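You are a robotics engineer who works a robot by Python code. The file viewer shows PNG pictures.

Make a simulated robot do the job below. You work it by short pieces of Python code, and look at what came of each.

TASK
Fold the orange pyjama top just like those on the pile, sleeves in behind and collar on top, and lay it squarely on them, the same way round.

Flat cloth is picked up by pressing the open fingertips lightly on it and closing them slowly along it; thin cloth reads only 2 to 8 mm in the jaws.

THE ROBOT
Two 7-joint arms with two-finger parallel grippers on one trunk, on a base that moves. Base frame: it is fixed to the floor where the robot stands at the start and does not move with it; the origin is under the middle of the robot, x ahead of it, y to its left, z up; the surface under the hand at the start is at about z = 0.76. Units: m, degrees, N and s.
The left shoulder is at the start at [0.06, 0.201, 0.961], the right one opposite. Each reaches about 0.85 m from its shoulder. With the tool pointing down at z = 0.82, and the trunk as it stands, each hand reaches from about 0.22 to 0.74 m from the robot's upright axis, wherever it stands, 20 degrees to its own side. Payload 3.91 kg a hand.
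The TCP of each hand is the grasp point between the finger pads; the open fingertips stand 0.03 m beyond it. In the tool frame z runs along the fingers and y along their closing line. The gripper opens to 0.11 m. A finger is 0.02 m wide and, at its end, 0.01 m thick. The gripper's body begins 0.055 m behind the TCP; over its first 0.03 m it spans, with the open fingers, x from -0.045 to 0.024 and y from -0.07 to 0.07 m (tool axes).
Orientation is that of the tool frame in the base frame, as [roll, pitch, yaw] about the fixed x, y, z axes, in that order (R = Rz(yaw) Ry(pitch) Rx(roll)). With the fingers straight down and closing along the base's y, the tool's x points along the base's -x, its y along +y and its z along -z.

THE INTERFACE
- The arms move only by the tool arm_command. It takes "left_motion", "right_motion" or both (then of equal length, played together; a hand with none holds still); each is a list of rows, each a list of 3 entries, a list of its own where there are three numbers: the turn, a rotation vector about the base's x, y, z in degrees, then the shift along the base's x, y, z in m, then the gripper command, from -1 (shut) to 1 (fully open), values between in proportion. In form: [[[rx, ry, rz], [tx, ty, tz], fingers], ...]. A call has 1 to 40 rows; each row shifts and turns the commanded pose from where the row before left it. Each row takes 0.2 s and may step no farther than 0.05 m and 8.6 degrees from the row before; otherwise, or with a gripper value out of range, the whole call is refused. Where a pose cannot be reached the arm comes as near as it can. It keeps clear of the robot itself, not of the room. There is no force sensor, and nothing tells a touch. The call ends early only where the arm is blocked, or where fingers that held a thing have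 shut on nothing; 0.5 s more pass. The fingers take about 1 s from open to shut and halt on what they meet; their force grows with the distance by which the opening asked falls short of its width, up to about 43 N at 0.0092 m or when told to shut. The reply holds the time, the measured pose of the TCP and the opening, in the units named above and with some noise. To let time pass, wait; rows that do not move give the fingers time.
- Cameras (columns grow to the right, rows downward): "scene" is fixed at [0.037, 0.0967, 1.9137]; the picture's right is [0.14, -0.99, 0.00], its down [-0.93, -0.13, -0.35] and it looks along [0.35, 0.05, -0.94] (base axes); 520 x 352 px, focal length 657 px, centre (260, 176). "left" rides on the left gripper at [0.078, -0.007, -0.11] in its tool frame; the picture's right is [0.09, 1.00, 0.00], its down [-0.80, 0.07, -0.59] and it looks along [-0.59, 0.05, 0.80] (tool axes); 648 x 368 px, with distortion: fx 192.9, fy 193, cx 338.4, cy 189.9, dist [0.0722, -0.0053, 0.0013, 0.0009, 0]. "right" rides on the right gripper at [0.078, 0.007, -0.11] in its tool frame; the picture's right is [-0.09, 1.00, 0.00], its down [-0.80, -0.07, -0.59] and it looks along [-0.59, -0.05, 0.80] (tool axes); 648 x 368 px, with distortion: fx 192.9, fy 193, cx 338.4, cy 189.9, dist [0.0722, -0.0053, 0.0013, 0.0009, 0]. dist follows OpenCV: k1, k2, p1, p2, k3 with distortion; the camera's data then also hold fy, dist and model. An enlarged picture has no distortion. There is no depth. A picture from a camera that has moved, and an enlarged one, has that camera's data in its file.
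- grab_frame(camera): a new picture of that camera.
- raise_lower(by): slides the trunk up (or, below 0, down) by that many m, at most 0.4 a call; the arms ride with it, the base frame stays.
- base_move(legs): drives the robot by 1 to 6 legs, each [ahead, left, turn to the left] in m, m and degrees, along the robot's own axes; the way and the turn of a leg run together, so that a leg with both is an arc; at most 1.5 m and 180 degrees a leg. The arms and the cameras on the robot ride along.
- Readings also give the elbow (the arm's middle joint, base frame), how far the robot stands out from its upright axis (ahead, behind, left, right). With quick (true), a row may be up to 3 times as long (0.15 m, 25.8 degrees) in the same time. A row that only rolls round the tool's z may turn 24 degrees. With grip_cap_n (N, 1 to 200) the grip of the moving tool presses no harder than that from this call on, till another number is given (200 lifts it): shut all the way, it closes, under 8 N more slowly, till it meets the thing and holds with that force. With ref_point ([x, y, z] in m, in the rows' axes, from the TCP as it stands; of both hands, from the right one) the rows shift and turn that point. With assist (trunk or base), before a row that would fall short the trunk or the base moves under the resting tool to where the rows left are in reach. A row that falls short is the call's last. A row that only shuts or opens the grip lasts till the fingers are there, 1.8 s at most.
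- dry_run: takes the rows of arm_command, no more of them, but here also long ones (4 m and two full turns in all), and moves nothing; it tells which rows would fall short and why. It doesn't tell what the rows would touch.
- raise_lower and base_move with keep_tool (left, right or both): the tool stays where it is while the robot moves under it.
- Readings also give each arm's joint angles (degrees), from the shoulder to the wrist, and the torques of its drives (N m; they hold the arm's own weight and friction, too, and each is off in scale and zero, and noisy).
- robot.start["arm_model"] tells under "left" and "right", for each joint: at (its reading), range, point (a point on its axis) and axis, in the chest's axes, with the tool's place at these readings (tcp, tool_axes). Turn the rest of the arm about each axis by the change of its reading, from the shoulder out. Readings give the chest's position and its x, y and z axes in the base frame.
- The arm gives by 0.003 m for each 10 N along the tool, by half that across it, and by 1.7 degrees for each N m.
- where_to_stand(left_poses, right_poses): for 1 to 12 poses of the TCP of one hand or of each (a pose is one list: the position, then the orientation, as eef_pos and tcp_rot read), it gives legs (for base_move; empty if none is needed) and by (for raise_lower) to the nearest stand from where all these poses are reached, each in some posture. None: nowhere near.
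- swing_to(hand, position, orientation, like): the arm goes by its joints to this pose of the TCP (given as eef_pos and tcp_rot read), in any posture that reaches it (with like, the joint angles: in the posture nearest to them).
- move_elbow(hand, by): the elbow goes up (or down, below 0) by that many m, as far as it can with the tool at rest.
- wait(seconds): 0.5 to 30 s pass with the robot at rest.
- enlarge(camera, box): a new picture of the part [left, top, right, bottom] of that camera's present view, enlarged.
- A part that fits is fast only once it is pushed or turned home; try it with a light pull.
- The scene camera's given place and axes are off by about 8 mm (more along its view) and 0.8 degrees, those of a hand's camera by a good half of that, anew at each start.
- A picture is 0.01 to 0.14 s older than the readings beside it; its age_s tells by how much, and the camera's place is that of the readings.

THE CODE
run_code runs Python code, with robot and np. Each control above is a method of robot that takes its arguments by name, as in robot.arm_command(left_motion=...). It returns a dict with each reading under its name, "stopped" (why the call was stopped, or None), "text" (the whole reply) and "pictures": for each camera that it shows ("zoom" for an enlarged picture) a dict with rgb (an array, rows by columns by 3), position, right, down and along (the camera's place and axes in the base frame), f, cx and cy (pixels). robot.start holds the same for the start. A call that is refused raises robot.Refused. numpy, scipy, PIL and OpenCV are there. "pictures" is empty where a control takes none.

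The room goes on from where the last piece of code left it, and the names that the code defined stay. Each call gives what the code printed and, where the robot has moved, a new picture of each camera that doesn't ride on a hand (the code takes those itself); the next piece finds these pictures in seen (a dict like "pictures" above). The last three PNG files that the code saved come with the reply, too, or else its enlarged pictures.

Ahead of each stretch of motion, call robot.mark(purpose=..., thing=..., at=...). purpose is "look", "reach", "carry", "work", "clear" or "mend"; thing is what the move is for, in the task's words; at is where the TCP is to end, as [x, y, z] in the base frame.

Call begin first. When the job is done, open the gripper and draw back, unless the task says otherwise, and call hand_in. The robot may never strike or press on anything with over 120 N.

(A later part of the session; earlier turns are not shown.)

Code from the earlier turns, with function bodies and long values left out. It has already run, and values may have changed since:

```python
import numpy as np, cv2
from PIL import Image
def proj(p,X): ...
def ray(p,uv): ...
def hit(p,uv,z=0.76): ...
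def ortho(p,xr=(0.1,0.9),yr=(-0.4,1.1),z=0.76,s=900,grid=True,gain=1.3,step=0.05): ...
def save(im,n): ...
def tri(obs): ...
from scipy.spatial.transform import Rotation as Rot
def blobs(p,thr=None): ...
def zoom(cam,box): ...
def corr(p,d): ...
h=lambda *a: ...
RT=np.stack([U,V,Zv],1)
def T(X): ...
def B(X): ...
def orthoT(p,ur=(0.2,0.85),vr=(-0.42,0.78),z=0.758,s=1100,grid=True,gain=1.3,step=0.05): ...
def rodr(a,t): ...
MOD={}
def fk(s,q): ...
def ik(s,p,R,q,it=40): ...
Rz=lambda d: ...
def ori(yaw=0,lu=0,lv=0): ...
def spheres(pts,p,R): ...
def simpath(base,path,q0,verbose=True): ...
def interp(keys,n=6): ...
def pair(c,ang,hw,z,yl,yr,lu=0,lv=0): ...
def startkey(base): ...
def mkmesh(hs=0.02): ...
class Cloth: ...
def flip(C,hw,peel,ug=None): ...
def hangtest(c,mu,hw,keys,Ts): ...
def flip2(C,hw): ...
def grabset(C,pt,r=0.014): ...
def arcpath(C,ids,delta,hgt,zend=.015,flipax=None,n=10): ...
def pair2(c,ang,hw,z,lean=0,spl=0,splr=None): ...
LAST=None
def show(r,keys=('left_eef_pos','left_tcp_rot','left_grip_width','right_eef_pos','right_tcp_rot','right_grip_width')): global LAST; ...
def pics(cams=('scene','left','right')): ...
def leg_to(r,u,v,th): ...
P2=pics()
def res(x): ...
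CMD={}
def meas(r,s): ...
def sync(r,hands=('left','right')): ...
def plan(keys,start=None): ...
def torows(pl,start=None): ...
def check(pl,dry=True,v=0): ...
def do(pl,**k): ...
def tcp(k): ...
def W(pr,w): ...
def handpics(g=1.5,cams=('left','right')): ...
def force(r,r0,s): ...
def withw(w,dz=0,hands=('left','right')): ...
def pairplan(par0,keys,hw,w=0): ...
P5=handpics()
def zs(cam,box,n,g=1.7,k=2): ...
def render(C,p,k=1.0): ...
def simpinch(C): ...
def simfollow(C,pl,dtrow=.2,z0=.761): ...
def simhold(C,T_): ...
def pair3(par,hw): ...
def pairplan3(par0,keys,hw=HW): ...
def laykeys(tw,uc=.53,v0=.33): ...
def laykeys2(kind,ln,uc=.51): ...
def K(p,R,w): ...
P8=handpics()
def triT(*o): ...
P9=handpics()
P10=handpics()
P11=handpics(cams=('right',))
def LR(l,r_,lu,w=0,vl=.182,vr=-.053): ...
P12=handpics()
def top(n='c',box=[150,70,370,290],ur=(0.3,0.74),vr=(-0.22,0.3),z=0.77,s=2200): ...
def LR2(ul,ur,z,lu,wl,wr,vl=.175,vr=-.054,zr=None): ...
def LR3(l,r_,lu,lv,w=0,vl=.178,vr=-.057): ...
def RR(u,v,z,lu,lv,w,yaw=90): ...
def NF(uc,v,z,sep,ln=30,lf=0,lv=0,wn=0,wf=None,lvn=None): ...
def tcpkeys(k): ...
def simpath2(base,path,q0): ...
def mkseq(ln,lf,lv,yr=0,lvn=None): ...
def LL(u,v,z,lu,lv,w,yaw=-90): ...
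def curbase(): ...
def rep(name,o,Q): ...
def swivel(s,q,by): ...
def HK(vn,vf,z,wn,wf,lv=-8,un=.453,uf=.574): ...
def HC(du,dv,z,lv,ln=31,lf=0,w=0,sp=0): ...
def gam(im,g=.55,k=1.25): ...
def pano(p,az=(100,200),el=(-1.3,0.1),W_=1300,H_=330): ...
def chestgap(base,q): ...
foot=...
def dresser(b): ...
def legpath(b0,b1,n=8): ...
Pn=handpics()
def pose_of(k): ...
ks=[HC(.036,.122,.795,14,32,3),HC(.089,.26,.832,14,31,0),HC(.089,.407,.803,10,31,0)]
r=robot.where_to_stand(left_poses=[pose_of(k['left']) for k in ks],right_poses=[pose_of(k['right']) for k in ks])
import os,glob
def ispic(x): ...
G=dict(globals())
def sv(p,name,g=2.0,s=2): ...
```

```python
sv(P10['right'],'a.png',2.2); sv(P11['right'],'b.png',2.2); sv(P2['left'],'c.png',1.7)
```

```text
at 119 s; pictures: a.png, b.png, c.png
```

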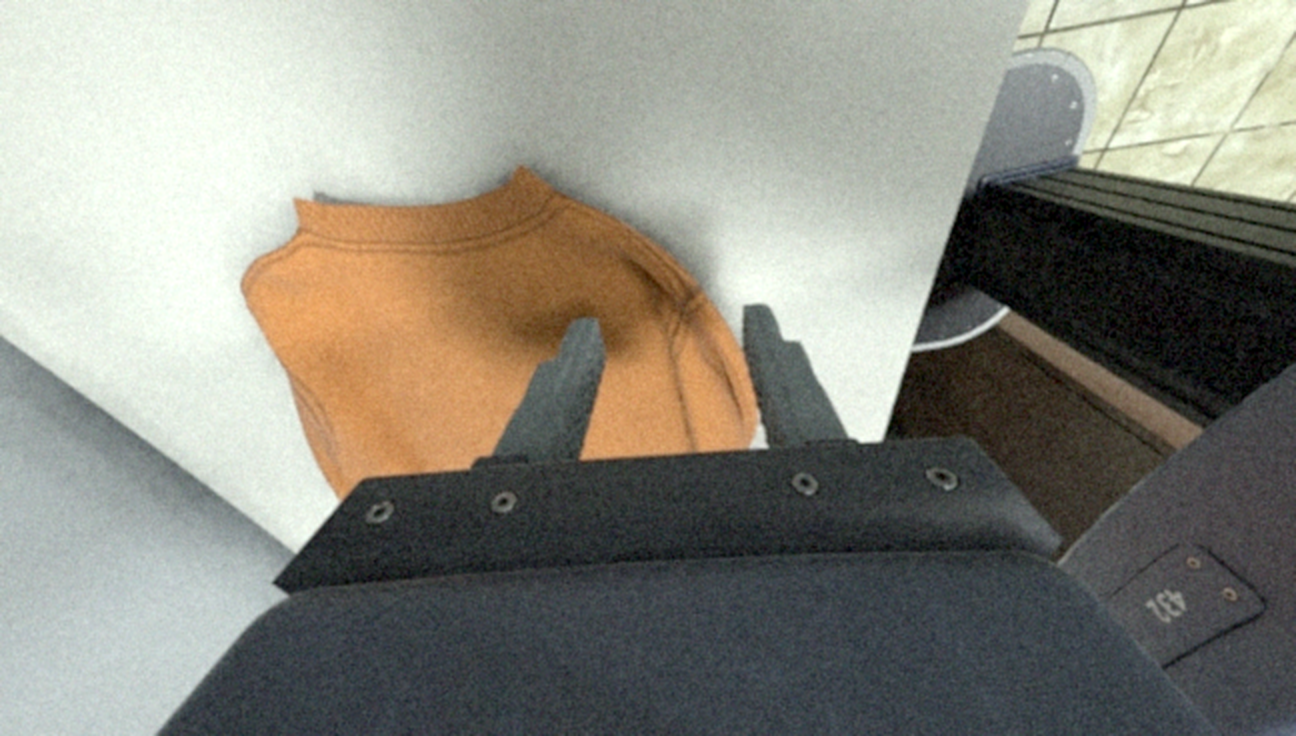

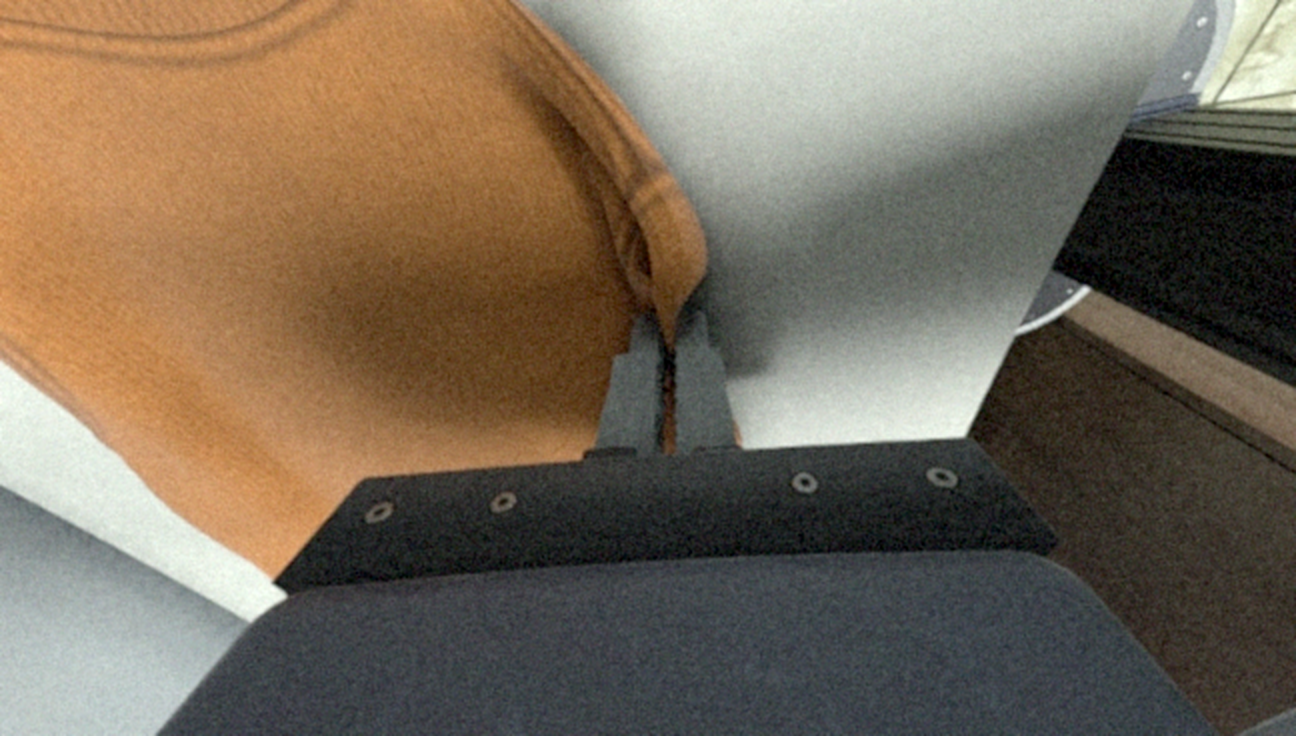

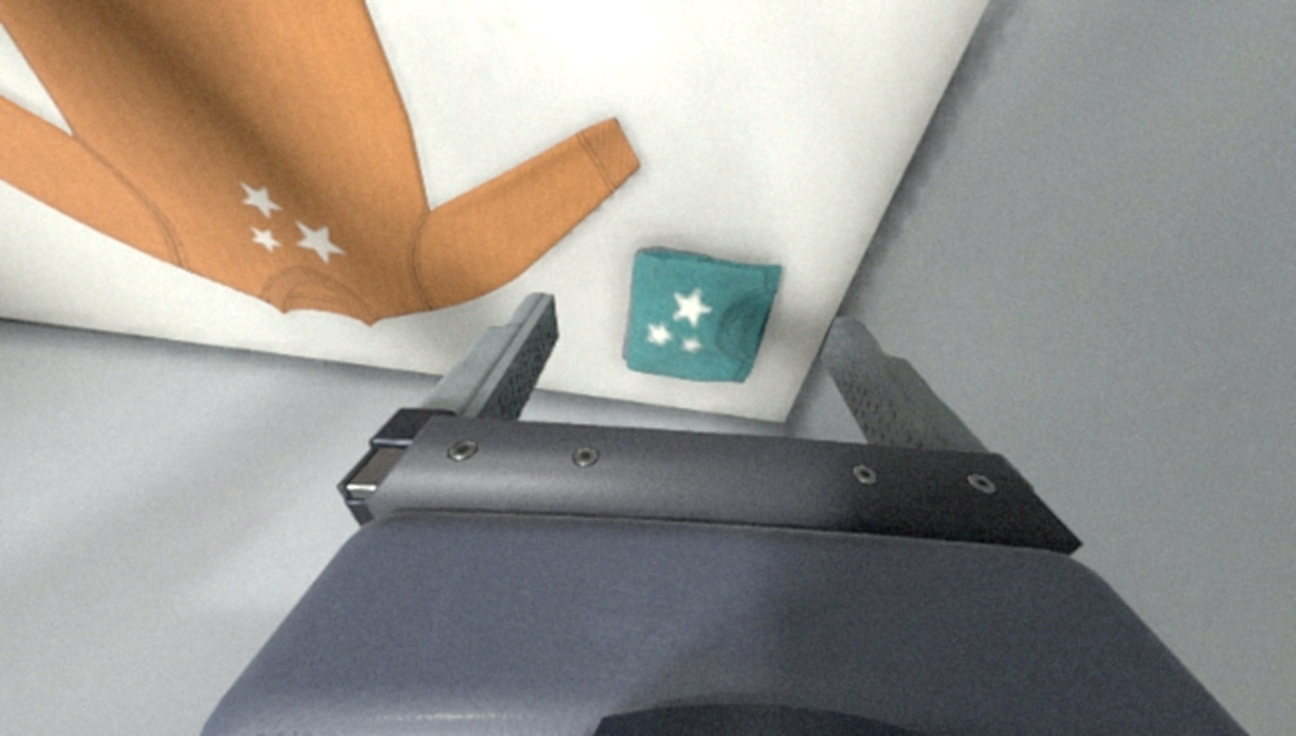

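```python
rect=np.array([[x,y,0] for x in np.linspace(-.29,.22,52) for y in (-.22,.22)]+[[x,y,0] for y in np.linspace(-.22,.22,45) for x in (-.29,.22)])
def dresser2(b):
    X=rect@Rz(b[2]).T+[b[0],b[1],0]; a=X[:,0]+.222; c=.262-X[:,1]
    return np.where((a<0)&(c<0),np.maximum(a,c),np.hypot(np.maximum(a,0),np.maximum(c,0))).min()
b0=curbase(); q0={s:np.radians(LAST[s+'_joint angles']) for s in MOD}
hold=tcpkeys({s:CMD[s] for s in CMD})
def trial(st,eb=0.09,verbose=True):
    lp=legpath(b0,st,10); q=dict(q0); O=[]
    for b in lp:
        o,Q=simpath2(b,[hold],q); q=Q[-1]; O.append(o[0])
    print('STAND',st,np.round(leg_to(LAST,*st),3),'rect clearance',np.round([dresser2(b) for b in [b0]+lp],3)); q=rep(' drive',np.array(O),[q])
    b=lp[-1]
    if eb: q=dict(q); q['left'],dz=swivel('left',q['left'],eb)
    ks=[hold]+[tcpkeys(k) for k in [HC(.07,.23,.83,14,31,0),HC(.089,.30,.83,14,31,0),HC(.089,.407,.803,10,31,0),HC(.089,.407,.87,10,31,0)]]
    q=rep(' hem',*simpath2(b,interp(ks),q))
    ks=[ks[-1]]+[tcpkeys(k) for k in [NF(.605,.26,.83,.12,30,0,0,0,0),NF(.605,.26,.765,.12,30,0,0,0,0)]]
    q=rep(' reach',*simpath2(b,interp(ks),q))
    ks=[ks[-1]]+[tcpkeys(k) for k in [NF(.605,.32,.90,.12,30,0,0,0,0),NF(.605,.44,.96,.12,30,0,10,0,0),NF(.60,.55,.92,.12,30,0,20,0,0),NF(.60,.595,.825,.12,30,0,25,0,0)]]
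    q=rep(' fold',*simpath2(b,interp(ks),q))
print(np.round([dresser2(b) for b in [b0]+legpath(b0,(0.10,0.22,40),10)],3))
for st in [(0.12,0.17,42),(0.14,0.19,40),(0.14,0.17,40),(0.15,0.2,36)]: trial(st)
```

```text
[-0.008 -0.005 -0.002  0.001  0.004  0.007  0.009  0.012  0.014  0.017
  0.019]
STAND (0.12, 0.17, 42) [ 0.137  0.052 36.7  ] rect clearance [-0.008  0.001  0.01   0.019  0.028  0.037  0.045  0.054  0.062  0.07
  0.077]
 drive err 0.000 gap 0.034 [16. 18.] walls 0.131 0.161 chest 0.052 [ -20.   81.   39.  112. -123.   69.   98.] [  6.  42.  -9. 115. -15.  10.  42.]
 hem err 0.000 gap 0.035 [16. 18.] walls 0.067 0.077 chest 0.068 [ -41.   59.  -38.   96. -107.  -16.   90.] [-13.  72.  -6.  43.  -9.  62.  56.]
 reach err 0.000 gap 0.038 [16. 18.] walls 0.065 0.128 chest 0.087 [ -50.   75.    1.   98. -117.   19.  120.] [  6.  51. -15.  98. -18.  28.  43.]
 fold err 0.000 gap 0.036 [16. 18.] walls 0.065 0.100 chest 0.094 [ -25.   61.  -10.   98. -118.   22.   88.] [-7. 69. -0. 58. -4. 37. 49.]
STAND (0.14, 0.19, 40) [ 0.162  0.065 34.7  ] rect clearance [-0.008 -0.001  0.006  0.014  0.021  0.029  0.037  0.045  0.053  0.06
  0.068]
 drive err 0.000 gap 0.034 [16. 18.] walls 0.131 0.156 chest 0.026 [ -21.   82.   40.  115. -123.   74.  104.] [  4.  41. -10. 119. -16.   7.  43.]
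 hem err 0.000 gap 0.035 [16. 18.] walls 0.067 0.077 chest 0.042 [ -35.   52.  -29.  104. -101.   -6.   79.] [-16.  68.  -6.  52.  -9.  57.  57.]
 reach err 0.000 gap 0.038 [16. 18.] walls 0.065 0.128 chest 0.063 [ -42.   75.   12.  103. -118.   30.  117.] [  3.  50. -15. 103. -19.  25.  44.]
 fold err 0.000 gap 0.036 [16. 18.] walls 0.065 0.100 chest 0.069 [ -18.   58.   -1.  105. -123.   31.   90.] [-9. 67. -0. 65. -4. 33. 49.]
STAND (0.14, 0.17, 40) [ 0.155  0.047 34.7  ] rect clearance [-0.008  0.001  0.01   0.019  0.028  0.038  0.047  0.056  0.065  0.074
  0.083]
 drive err 0.000 gap 0.034 [16. 18.] walls 0.131 0.159 chest 0.039 [ -18.   81.   39.  117. -124.   72.  103.] [  1.  43. -11. 117. -15.   8.  45.]
 hem err 0.000 gap 0.035 [16. 18.] walls 0.067 0.077 chest 0.055 [ -33.   52.  -29.  102. -109.   -8.   85.] [-17.  72.  -6.  45.  -9.  61.  58.]
 reach err 0.000 gap 0.038 [16. 18.] walls 0.065 0.128 chest 0.076 [ -39.   74.   12.  104. -121.   30.  117.] [  1.  51. -15. 101. -18.  27.  45.]
 fold err 0.000 gap 0.036 [16. 18.] walls 0.065 0.100 chest 0.082 [ -16.   58.   -2.  104. -124.   29.   89.] [-10.  70.  -1.  60.  -4.  35.  50.]
STAND (0.15, 0.2, 36) [ 0.173  0.077 30.7  ] rect clearance [-0.008 -0.003  0.002  0.006  0.012  0.017  0.023  0.03   0.036  0.042
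  0.049]
 drive err 0.000 gap 0.034 [16. 18.] walls 0.131 0.156 chest 0.016 [ -20.   82.   40.  118. -122.   77.  108.] [  0.  43. -10. 119. -16.   7.  44.]
 hem err 0.000 gap 0.035 [16. 18.] walls 0.067 0.061 chest 0.032 [ -19.   45.  -10.  110. -109.    7.   80.] [-20.  70.  -6.  52.  -9.  57.  58.]
 reach err 0.000 gap 0.038 [16. 18.] walls 0.065 0.124 chest 0.056 [ -37.   75.   17.  106. -120.   37.  119.] [ -0.  51. -15. 103. -19.  25.  44.]
 fold err 0.000 gap 0.036 [16. 18.] walls 0.065 0.093 chest 0.062 [ -11.   56.    4.  111. -127.   37.   92.] [-13.  68.  -0.  65.  -5.  33.  50.]
at 119 s; pictures: none, as the robot has not moved
```

```python
leg=leg_to(LAST,0.13,0.165,41); print(leg)
robot.mark(purpose='carry',thing='orange pyjama top',at=tcp(HC(.089,.407,.803,10,31,0)['left']))
r=robot.base_move(legs=[leg],keep_tool='both'); show(r); print(r['text'][-400:]); print(curbase())
for s in ('left','right'):
    m=meas(r,s); print(s,m[0].round(4),((m[0]-CMD[s][0])*1000).round(1),m[2])
```

```text
[0.14379240455053627, 0.044726501378998536, 35.699999999999996]
t 121.0 stopped stopped in leg 1: the robot was blocked (the scanner: something stands in the base's way); the commanded pose is now the measured one
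left T [0.472  0.2949 0.8232] [164.7, 31.7, -168.4] w 0.0038 q [20.2, 58.0, 29.1, 122.0, -129.4, 59.0, 103.4] tq [-4.88, -19.99, 2.68, -2.03, -0.65, 0.42, -0.04] elb [0.31 0.46 1.22]
right T [0.6082 0.288  0.8242] [165.8, 3.3, -164.7] w 0.0055 q [-25.7, 85.9, 3.6, 39.9, -14.2, 53.4, 39.4] tq [-6.13, -20.26, 1.83, -5.84, 0.24, -0.21, 0.09] elb [0.39 0.04 1.15]
, 1.154]
trunk travel left (down, up): [-0.525, 0.065]
robot x, y, heading: [-0.0008, 0.0774, 21.6]
stands out: [0.65, 0.29, 0.43, 0.29]
chest position: [0.0033, 0.0778, 1.0812]
chest axes: [[0.9291, 0.3699, -0.0026], [-0.3699, 0.9291, -0.001], [0.002, 0.0019, 1.0]]
stopped in leg 1: the robot was blocked (the scanner: something stands in the base's way); the commanded pose is now the measured one
[0.02435872 0.07396204 5.8        1.0812    ]
left [0.4878 0.3017 0.7986] [0.1 0.5 0.2] 0.0038
right [0.6099 0.2953 0.7952] [ 0.3  0.4 -0.4] 0.0055
at 121 s; pictures: scene
```

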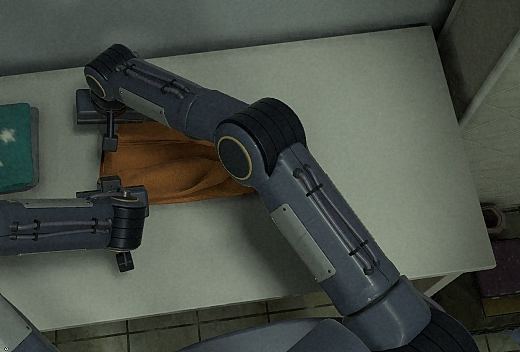

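```python
sync(LAST)
z=robot.enlarge(camera='scene',box=[20,250,300,352])['pictures']['zoom']; sv(z,'a.png',2.5,2.4)
z=robot.enlarge(camera='scene',box=[240,230,520,352])['pictures']['zoom']; sv(z,'b.png',2.5,2.4)
sv(robot.start['pictures']['scene'],'c.png',2.2,2.6)
```

```text
at 121 s; pictures: a.png, b.png, c.png
```

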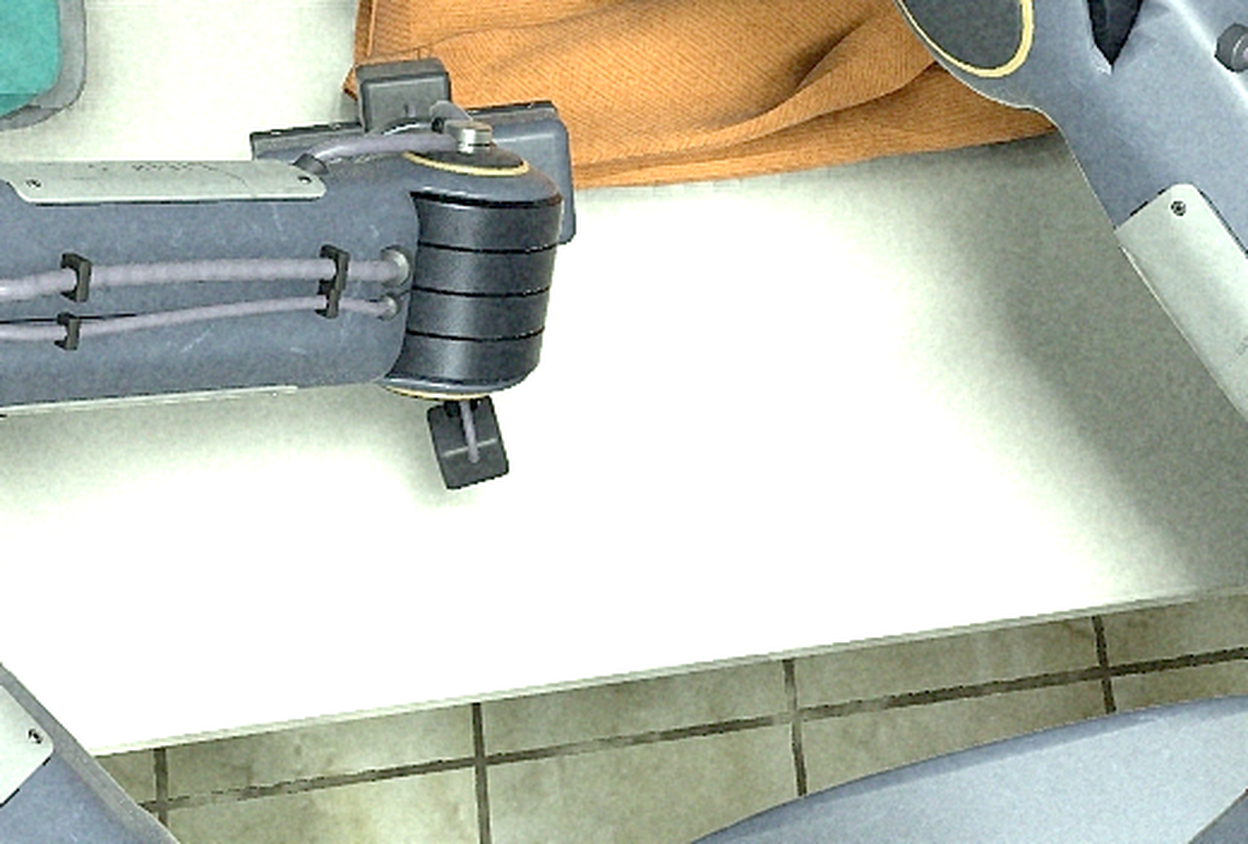

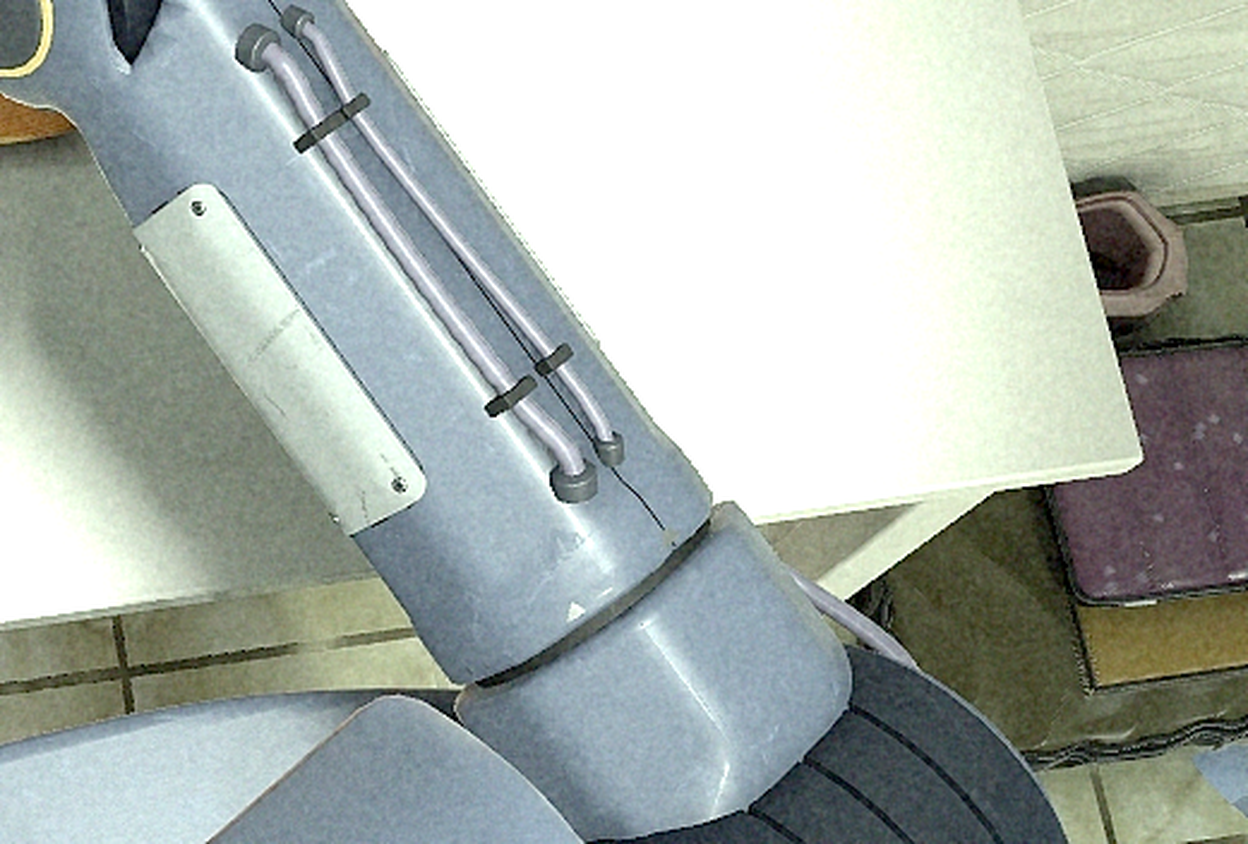

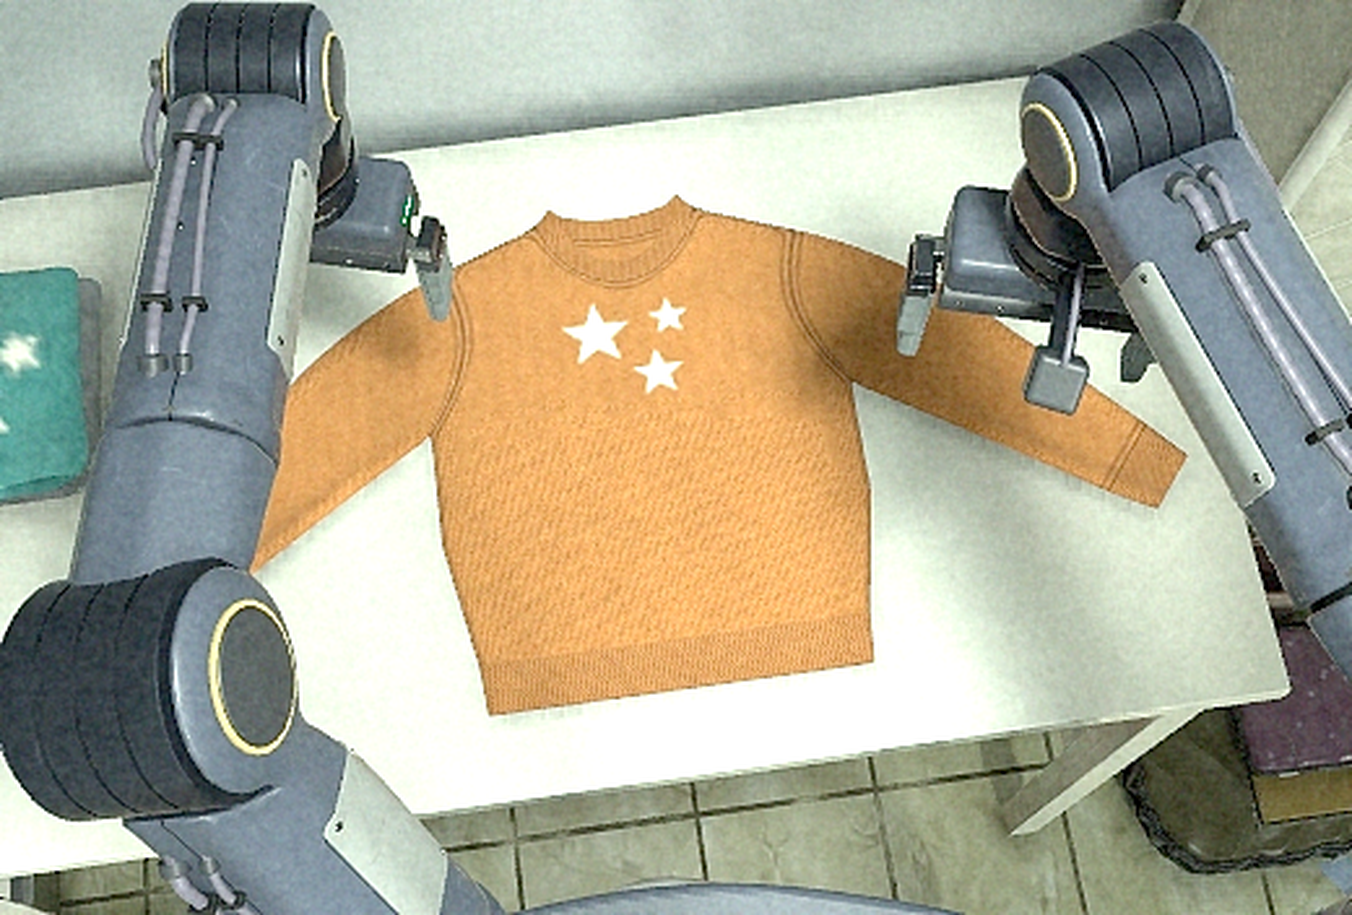

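```python
for s in MOD: print(s,[j['range'] for j in robot.start['arm_model'][s]['joints']] if 'joints' in robot.start['arm_model'][s] else robot.start['arm_model'][s])
b0=curbase(); q0={s:np.radians(LAST[s+'_joint angles']) for s in MOD}; hold=tcpkeys({s:CMD[s] for s in CMD})
q=dict(q0)
for d in np.arange(0.02,0.15,0.02):
    b=b0+[d*np.cos(np.radians(b0[2])),d*np.sin(np.radians(b0[2])),0,0]
    o,Q=simpath2(b,[hold],q); q=rep('%.2f'%d,o,Q)
p,R,pts,J=fk('right',q0['right']); print(np.linalg.norm(np.diff(np.vstack([pts,p]),axis=0),axis=1).round(3))
for px in [(5,345),(12,340),(20,350),(50,340),(55,350)]:
    print(px,[T(hit(robot.start['pictures']['scene'],px,z)).round(3) if False else np.round(hit(robot.start['pictures']['scene'],px,z),3) for z in (0,.3)])
```

```text
left {'at': [5.71, 16.78, -4.21, 78.85, -18.8, 81.37, -7.33], 'range': [[-129.0, 129.0], [-84.0, 118.0], [-147.0, 147.0], [2.0, 152.0], [-164.0, 164.0], [-115.0, 115.0], [-172.0, 172.0]], 'point': [[0.0586, 0.1456, -0.1507], [0.0583, 0.2007, 0.0005], [0.0873, 0.2366, 0.0908], [0.1549, 0.3205, 0.3014], [0.2528, 0.3332, 0.2866], [0.4609, 0.3601, 0.2552], [0.461, 0.3602, 0.1852]], 'axis': [[-0.0017, 0.3422, 0.9396], [-0.0989, 0.935, -0.3407], [-0.2857, -0.3546, -0.8903], [-0.1686, 0.9331, -0.3176], [-0.9808, -0.1268, 0.1481], [-0.128, 0.9918, 0.0012], [-0.0018, -0.0014, 1.0]], 'slides': [False, False, False, False, False, False, False], 'tcp': [0.4613, 0.3604, 0.0502], 'tool_axes': [[-1.0, -0.0005, -0.0018], [-0.0005, 1.0, 0.0014], [0.0018, 0.0014, -1.0]]}
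right {'at': [-43.32, 28.71, -12.63, 69.04, -10.98, 93.48, 31.98], 'range': [[-129.0, 129.0], [-84.0, 118.0], [-147.0, 147.0], [2.0, 152.0], [-164.0, 164.0], [-115.0, 115.0], [-172.0, 172.0]], 'point': [[0.0586, -0.1468, -0.151], [0.0583, -0.2021, 0.0002], [0.0936, -0.2013, 0.0952], [0.1759, -0.1994, 0.3171], [0.2604, -0.1466, 0.3234], [0.44, -0.0345, 0.3367], [0.4401, -0.0344, 0.2667]], 'axis': [[0.0017, 0.3436, -0.9391], [-0.6865, 0.6833, 0.2488], [0.3478, 0.0081, 0.9375], [-0.5302, 0.8264, 0.1896], [0.8465, 0.5287, 0.063], [-0.5297, 0.8482, -0.0005], [0.0023, 0.0008, -1.0]], 'slides': [False, False, False, False, False, False, False], 'tcp': [0.4404, -0.0343, 0.1317], 'tool_axes': [[-1.0, -0.0002, -0.0023], [-0.0002, 1.0, 0.0008], [0.0023, 0.0008, -1.0]]}
0.02 err 0.000 gap 0.034 [16. 18.] walls 0.131 0.198 chest 0.135 [  21.   58.   29.  126. -131.   61.  106.] [-27.  83.   3.  47. -14.  49.  41.]
0.04 err 0.000 gap 0.034 [16. 18.] walls 0.131 0.194 chest 0.115 [  21.   58.   29.  129. -133.   64.  109.] [-28.  80.   3.  54. -15.  45.  43.]
0.06 err 0.000 gap 0.034 [16. 18.] walls 0.131 0.192 chest 0.095 [  21.   59.   29.  133. -135.   66.  112.] [-29.  78.   2.  60. -15.  42.  45.]
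0.08 err 0.000 gap 0.034 [16. 18.] walls 0.131 0.190 chest 0.075 [  21.   60.   29.  136. -136.   69.  115.] [-30.  76.   2.  66. -15.  39.  47.]
0.10 err 0.000 gap 0.034 [16. 18.] walls 0.131 0.189 chest 0.055 [  21.   61.   28.  140. -138.   73.  119.] [-32.  74.   1.  71. -15.  35.  49.]
0.12 err 0.000 gap 0.034 [16. 18.] walls 0.131 0.189 chest 0.035 [  21.   62.   28.  143. -139.   77.  122.] [-33.  72.   0.  76. -15.  33.  51.]
0.14 err 0.000 gap 0.034 [16. 18.] walls 0.131 0.191 chest 0.015 [  20.   65.   27.  146. -141.   81.  125.] [-35.  71.  -0.  80. -15.  30.  53.]
[0.161 0.101 0.237 0.1   0.212 0.07  0.135]
(5, 345) [array([[0.146, 0.842, 0.   ]]), array([[0.129, 0.725, 0.3  ]])]
(12, 340) [array([[0.162, 0.826, 0.   ]]), array([[0.143, 0.712, 0.3  ]])]
(20, 350) [array([[0.139, 0.797, 0.   ]]), array([[0.123, 0.687, 0.3  ]])]
(50, 340) [array([[0.177, 0.719, 0.   ]]), array([[0.155, 0.622, 0.3  ]])]
(55, 350) [array([[0.152, 0.698, 0.   ]]), array([[0.134, 0.604, 0.3  ]])]
at 121 s; pictures: none, as the robot has not moved
```

```python
r=robot.base_move(legs=[[0.08,-0.006,0]],keep_tool='both'); show(r); print(r['text'][-400:]); print(curbase())
for s in ('left','right'):
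    m=meas(r,s); print(s,m[0].round(4),((m[0]-CMD[s][0])*1000).round(1),m[2])
```

```text
t 123.4 stopped stopped in leg 1: the robot was blocked (the scanner: something stands in the base's way); the commanded pose is now the measured one
left T [0.4718 0.2951 0.8233] [164.7, 31.7, -168.4] w 0.0038 q [20.5, 57.8, 29.1, 123.8, -130.3, 59.9, 104.7] tq [-4.85, -19.81, 2.54, -1.87, -0.65, 0.43, -0.04] elb [0.32 0.46 1.22]
right T [0.6076 0.2877 0.824 ] [165.8, 3.3, -164.7] w 0.0055 q [-26.2, 84.4, 3.4, 43.6, -14.3, 51.3, 40.4] tq [-5.92, -20.21, 1.76, -5.85, 0.23, -0.21, 0.1] elb [0.4  0.04 1.16]
4, 1.163]
trunk travel left (down, up): [-0.525, 0.065]
robot x, y, heading: [0.0074, 0.0811, 21.4]
stands out: [0.64, 0.29, 0.44, 0.29]
chest position: [0.0117, 0.0801, 1.0812]
chest axes: [[0.9291, 0.3699, -0.0026], [-0.3699, 0.9291, -0.001], [0.002, 0.0019, 1.0]]
stopped in leg 1: the robot was blocked (the scanner: something stands in the base's way); the commanded pose is now the measured one
[0.0330676  0.07388798 5.6        1.0812    ]
left [0.4875 0.3019 0.7987] [-0.3  0.2  0.1] 0.0038
right [0.6093 0.2951 0.795 ] [-0.6 -0.2 -0.2] 0.0055
at 123 s; pictures: scene
```

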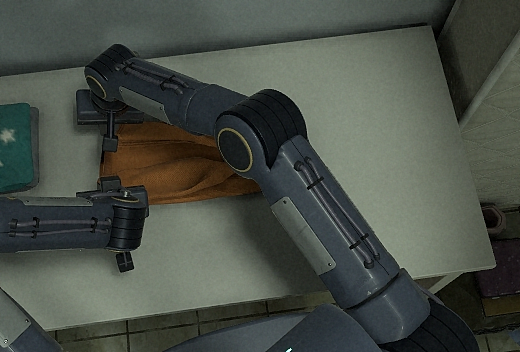

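```python
sync(LAST)
for nm,p in [('a.png',P10['right']),('b.png',P8['left']),('c.png',P9['right'])]:
    im=orthoT(p,(-.45,.35),(-.35,.55),0.2,1100,2.4,0.05); save(im,nm) if False else (im.save(nm) if hasattr(im,'save') else Image.fromarray(im).save(nm))
```

```text
at 123 s; pictures: a.png, b.png, c.png
```

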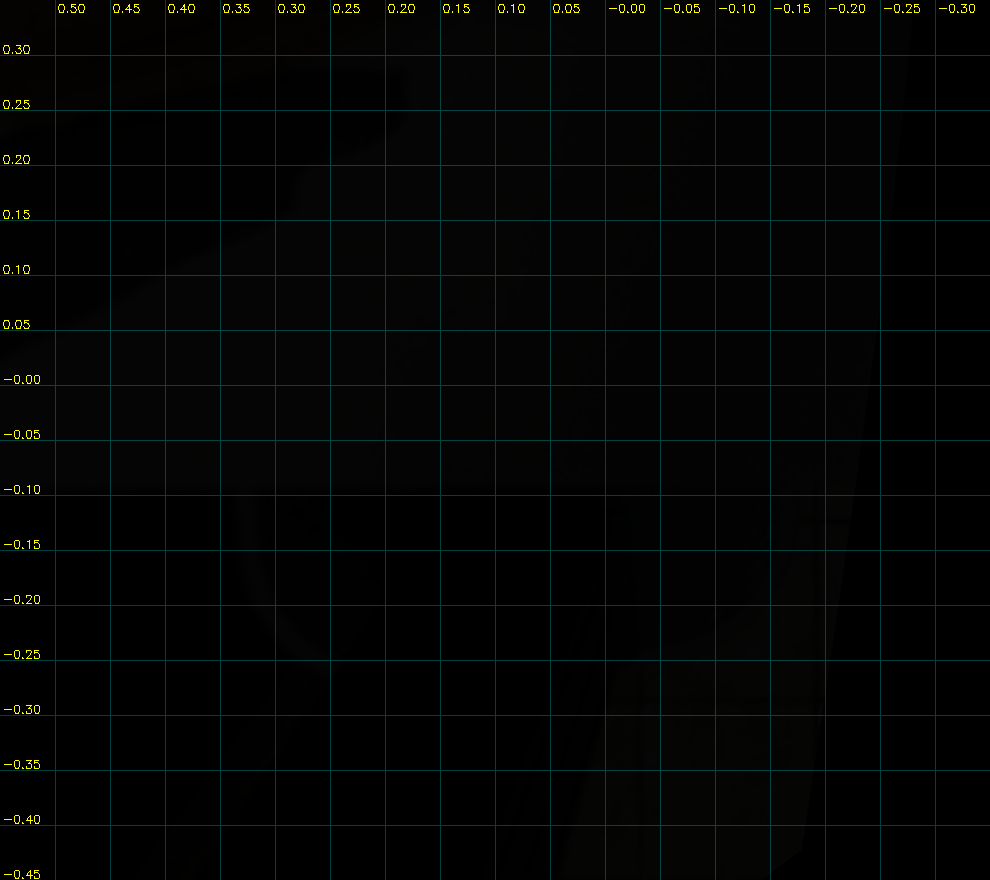

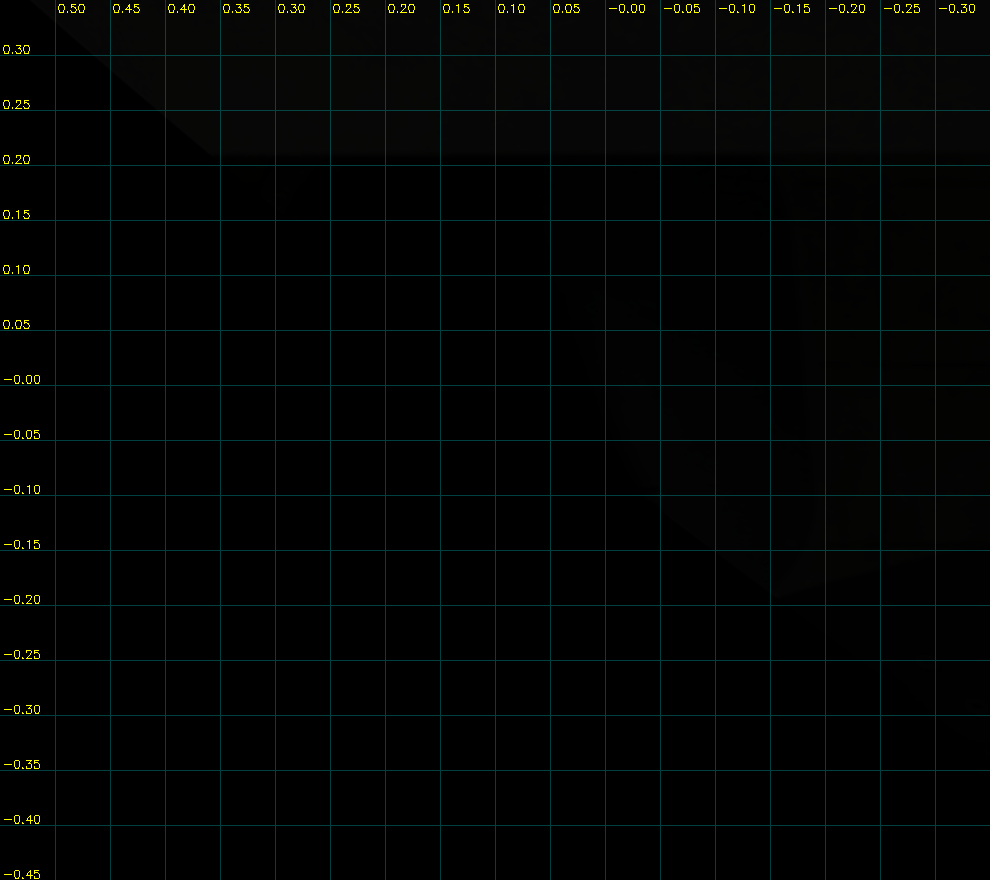

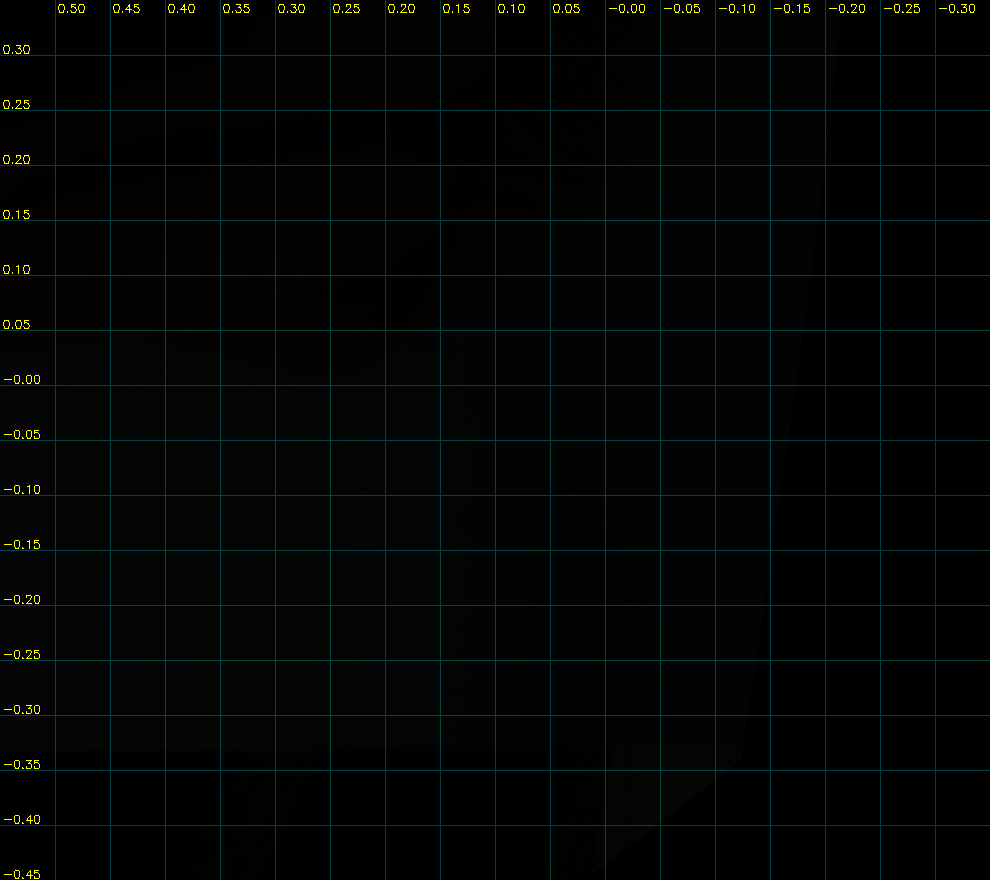

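```python
for nm,p,z in [('a.png',P10['right'],.2),('b.png',P8['left'],.2),('c.png',P5['left'],.2)]:
    save(orthoT(p,(-.45,.35),(-.35,.55),z,1100,gain=3.0),nm)
```

```text
at 123 s; pictures: a.png, b.png, c.png
```

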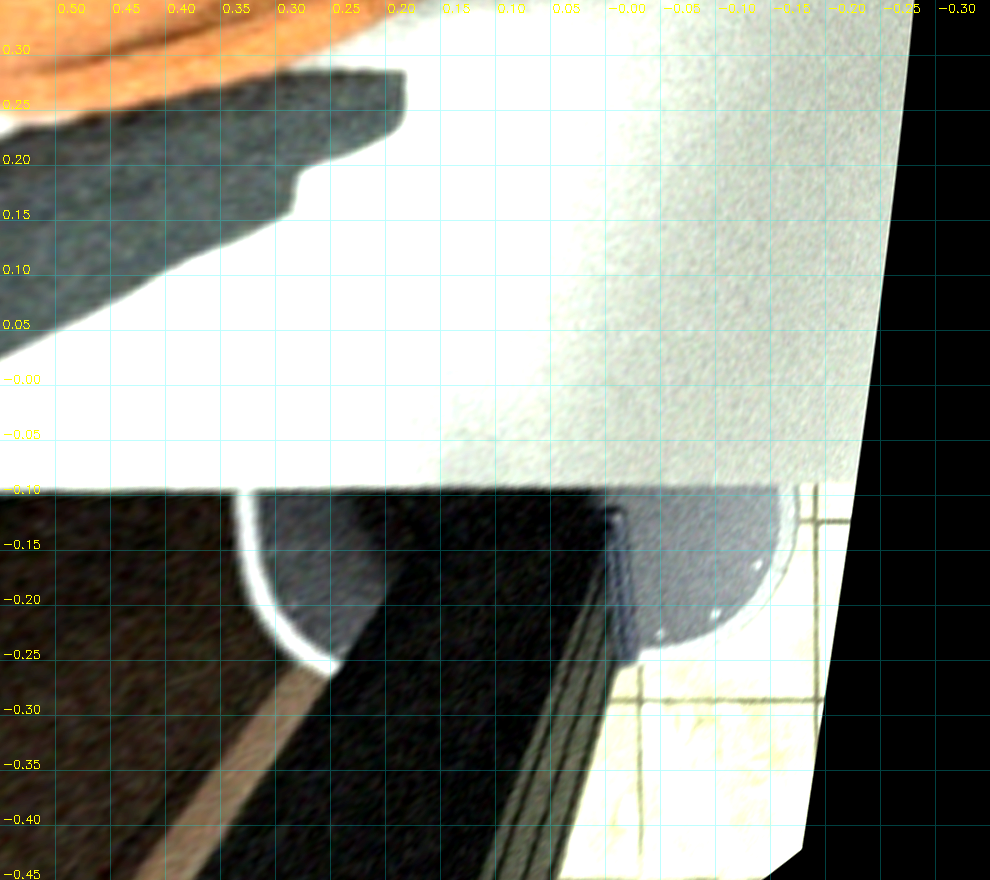

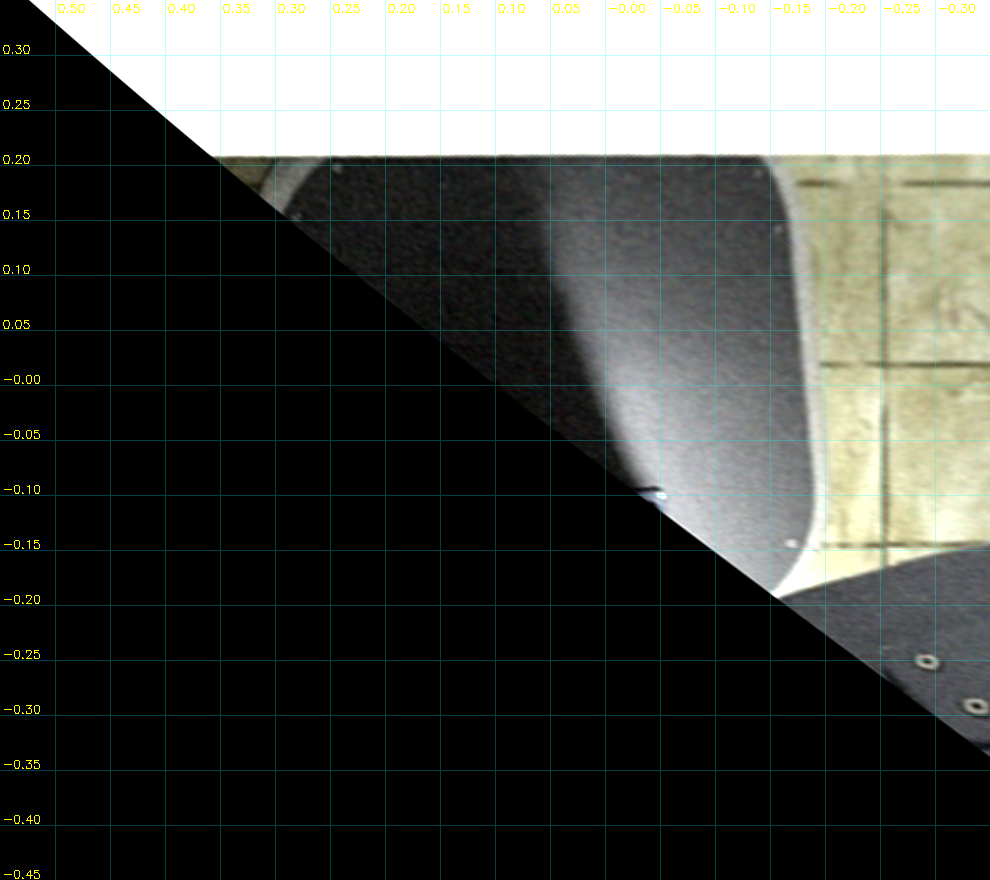

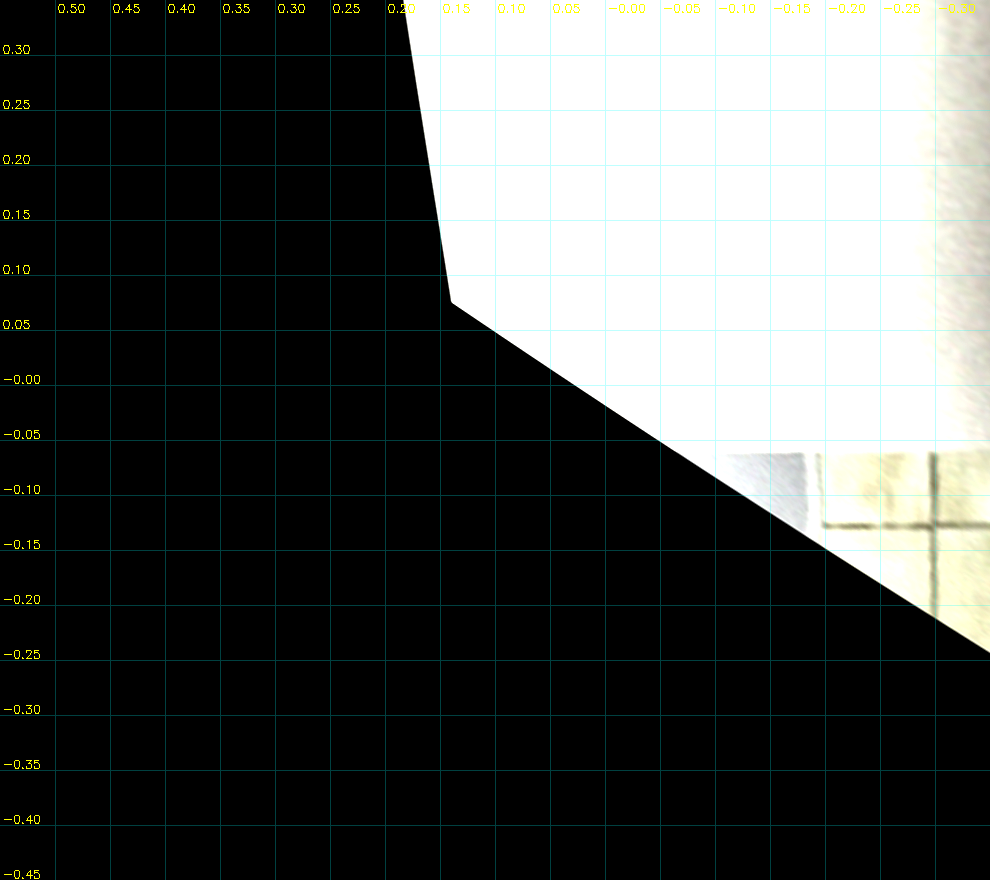

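```python
b0=curbase(); q0={s:np.radians(LAST[s+'_joint angles']) for s in MOD}; hold=tcpkeys({s:CMD[s] for s in CMD})
def trial2(st,z=None,lv=25,ln=35,lf=5,eb=0,lvf=35):
    lp=legpath(b0,st,10); q=dict(q0); O=[]
    for b in lp:
        o,Q=simpath2(b,[hold],q); q=Q[-1]; O.append(o[0])
    print('STAND',st,z,lv,ln,lf,np.round(leg_to(LAST,*st),3)); q=rep(' drive',np.array(O),[q])
    b=lp[-1].copy()
    if z: b[3]=z
    if eb: q=dict(q); q['left'],dz=swivel('left',q['left'],eb)
    ks=[hold]+[tcpkeys(k) for k in [HC(.07,.23,.83,16,33,3),HC(.089,.30,.83,18,ln,lf),HC(.089,.407,.803,lv,ln,lf),HC(.089,.407,.86,lv,ln,lf)]]
    q=rep(' hem',*simpath2(b,interp(ks),q))
    ks=[ks[-1]]+[tcpkeys(k) for k in [NF(.605,.26,.83,.12,30,0,0,0,0),NF(.605,.26,.765,.12,30,0,0,0,0)]]
    q=rep(' reach',*simpath2(b,interp(ks),q))
    ks=[ks[-1]]+[tcpkeys(k) for k in [NF(.605,.32,.90,.12,30,0,0,0,0),NF(.605,.44,.96,.12,32,2,20,0,0),NF(.60,.55,.92,.12,ln,lf,lvf,0,0),NF(.60,.595,.825,.12,ln,lf,lvf,0,0)]]
    q=rep(' fold',*simpath2(b,interp(ks),q))
trial2((b0[0],b0[1],50)); trial2((b0[0],b0[1],60)); trial2((b0[0],b0[1],60),1.03); trial2((b0[0],.10,58),lv=20); trial2((b0[0],.15,55),lv=15); trial2((-.01,.12,58),lv=25)
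```

```text
STAND (np.float64(0.033067598312242645), np.float64(0.07388798239132105), 50) None 25 35 5 [ 2.00e-03 -4.00e-03  4.44e+01]
 drive err 0.000 gap 0.033 [16. 18.] walls 0.131 0.195 chest 0.157 [ -18.   82.   36.   91. -117.   52.   72.] [ 13.  48.  -6.  92. -10.  24.  40.]
 hem err 0.001 gap 0.033 [16. 18.] walls 0.080 0.108 chest 0.181 [  -5.   77.   31.   63. -100.   36.   30.] [ 0. 86. -2. 11. -6. 61. 48.]
 reach err 0.000 gap 0.034 [16. 18.] walls 0.065 0.153 chest 0.197 [-21.  90.  36.  73. -98.  38.  54.] [ 14.  58. -11.  73. -14.  44.  40.]
 fold err 0.000 gap 0.030 [16. 18.] walls 0.065 0.118 chest 0.204 [ -10.   81.   22.   63. -118.   37.   50.] [ 4. 82.  3. 27. -1. 41. 41.]
STAND (np.float64(0.033067598312242645), np.float64(0.07388798239132105), 60) None 25 35 5 [ 2.00e-03 -4.00e-03  5.44e+01]
 drive err 0.000 gap 0.033 [16. 18.] walls 0.131 0.195 chest 0.142 [ -27.   87.   38.   84. -114.   50.   64.] [26. 41. -6. 99. -8. 20. 35.]
 hem err 0.000 gap 0.033 [16. 18.] walls 0.080 0.108 chest 0.158 [-15.  86.  37.  50. -94.  38.  16.] [10. 68. -3. 39. -4. 47. 47.]
 reach err 0.000 gap 0.034 [16. 18.] walls 0.065 0.153 chest 0.172 [-30.  96.  40.  64. -92.  38.  43.] [ 25.  51. -12.  81. -12.  39.  37.]
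 fold err 0.000 gap 0.031 [16. 18.] walls 0.065 0.118 chest 0.179 [ -20.   89.   24.   50. -109.   35.   37.] [15. 70.  3. 46.  2. 32. 38.]
STAND (np.float64(0.033067598312242645), np.float64(0.07388798239132105), 60) 1.03 25 35 5 [ 2.00e-03 -4.00e-03  5.44e+01]
 drive err 0.000 gap 0.033 [16. 18.] walls 0.131 0.195 chest 0.142 [ -27.   87.   38.   84. -114.   50.   64.] [26. 41. -6. 99. -8. 20. 35.]
 hem err 0.000 gap 0.033 [16. 18.] walls 0.080 0.108 chest 0.160 [-15.  82.  41.  50. -92.  43.  12.] [ 9. 64. -3. 38. -5. 52. 49.]
 reach err 0.000 gap 0.034 [16. 18.] walls 0.065 0.153 chest 0.173 [-30.  91.  44.  67. -89.  43.  41.] [ 23.  45. -12.  82. -13.  44.  38.]
 fold err 0.000 gap 0.031 [16. 18.] walls 0.065 0.118 chest 0.183 [ -19.   84.   29.   53. -107.   39.   32.] [13. 64.  2. 48.  2. 36. 40.]
STAND (np.float64(0.033067598312242645), 0.1, 58) None 20 35 5 [1.60e-02 1.90e-02 5.24e+01]
 drive err 0.000 gap 0.033 [16. 18.] walls 0.131 0.192 chest 0.127 [ -28.   87.   39.   85. -115.   52.   68.] [ 27.  41.  -5. 101.  -9.  19.  33.]
 hem err 0.000 gap 0.033 [16. 18.] walls 0.080 0.097 chest 0.144 [-12.  84.  39.  55. -92.  39.  17.] [ 7. 69. -5. 38. -6. 52. 49.]
 reach err 0.000 gap 0.034 [16. 18.] walls 0.065 0.145 chest 0.159 [-31.  95.  39.  66. -94.  39.  49.] [ 25.  50. -12.  83. -13.  38.  36.]
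 fold err 0.000 gap 0.031 [16. 18.] walls 0.065 0.118 chest 0.165 [ -20.   87.   23.   57. -113.   38.   46.] [15. 67.  3. 51.  2. 30. 36.]
STAND (np.float64(0.033067598312242645), 0.15, 55) None 15 35 5 [4.20e-02 6.40e-02 4.94e+01]
 drive err 0.000 gap 0.033 [16. 18.] walls 0.131 0.183 chest 0.097 [ -31.   88.   40.   86. -115.   57.   74.] [ 31.  39.  -3. 104. -10.  18.  29.]
 hem err 0.000 gap 0.034 [16. 18.] walls 0.080 0.087 chest 0.114 [-10.  80.  40.  64. -93.  39.  24.] [ 5. 66. -7. 45. -9. 53. 50.]
 reach err 0.000 gap 0.035 [16. 18.] walls 0.065 0.112 chest 0.135 [-34.  95.  39.  68. -98.  41.  58.] [ 26.  49. -12.  86. -14.  36.  32.]
 fold err 0.000 gap 0.031 [16. 18.] walls 0.065 0.118 chest 0.140 [ -21.   84.   22.   66. -118.   43.   57.] [16. 63.  5. 61.  3. 26. 32.]
STAND (-0.01, 0.12, 58) None 25 35 5 [-1.10e-02  6.00e-02  5.24e+01]
 drive err 0.000 gap 0.033 [16. 18.] walls 0.131 0.190 chest 0.139 [ -33.   92.   41.   73. -110.   52.   62.] [34. 42. -2. 94. -7. 25. 27.]
 hem err 0.000 gap 0.033 [16. 18.] walls 0.080 0.108 chest 0.154 [-20.  90.  38.  44. -95.  41.  19.] [14. 68. -0. 37. -4. 50. 41.]
 reach err 0.000 gap 0.034 [16. 18.] walls 0.065 0.153 chest 0.164 [-37. 101.  44.  51. -88.  42.  38.] [ 31.  52. -10.  74. -12.  43.  31.]
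 fold err 0.000 gap 0.031 [16. 18.] walls 0.065 0.118 chest 0.172 [ -25.   93.   25.   43. -106.   39.   36.] [19. 69.  5. 44.  2. 35. 32.]
at 123 s; pictures: none, as the robot has not moved
```

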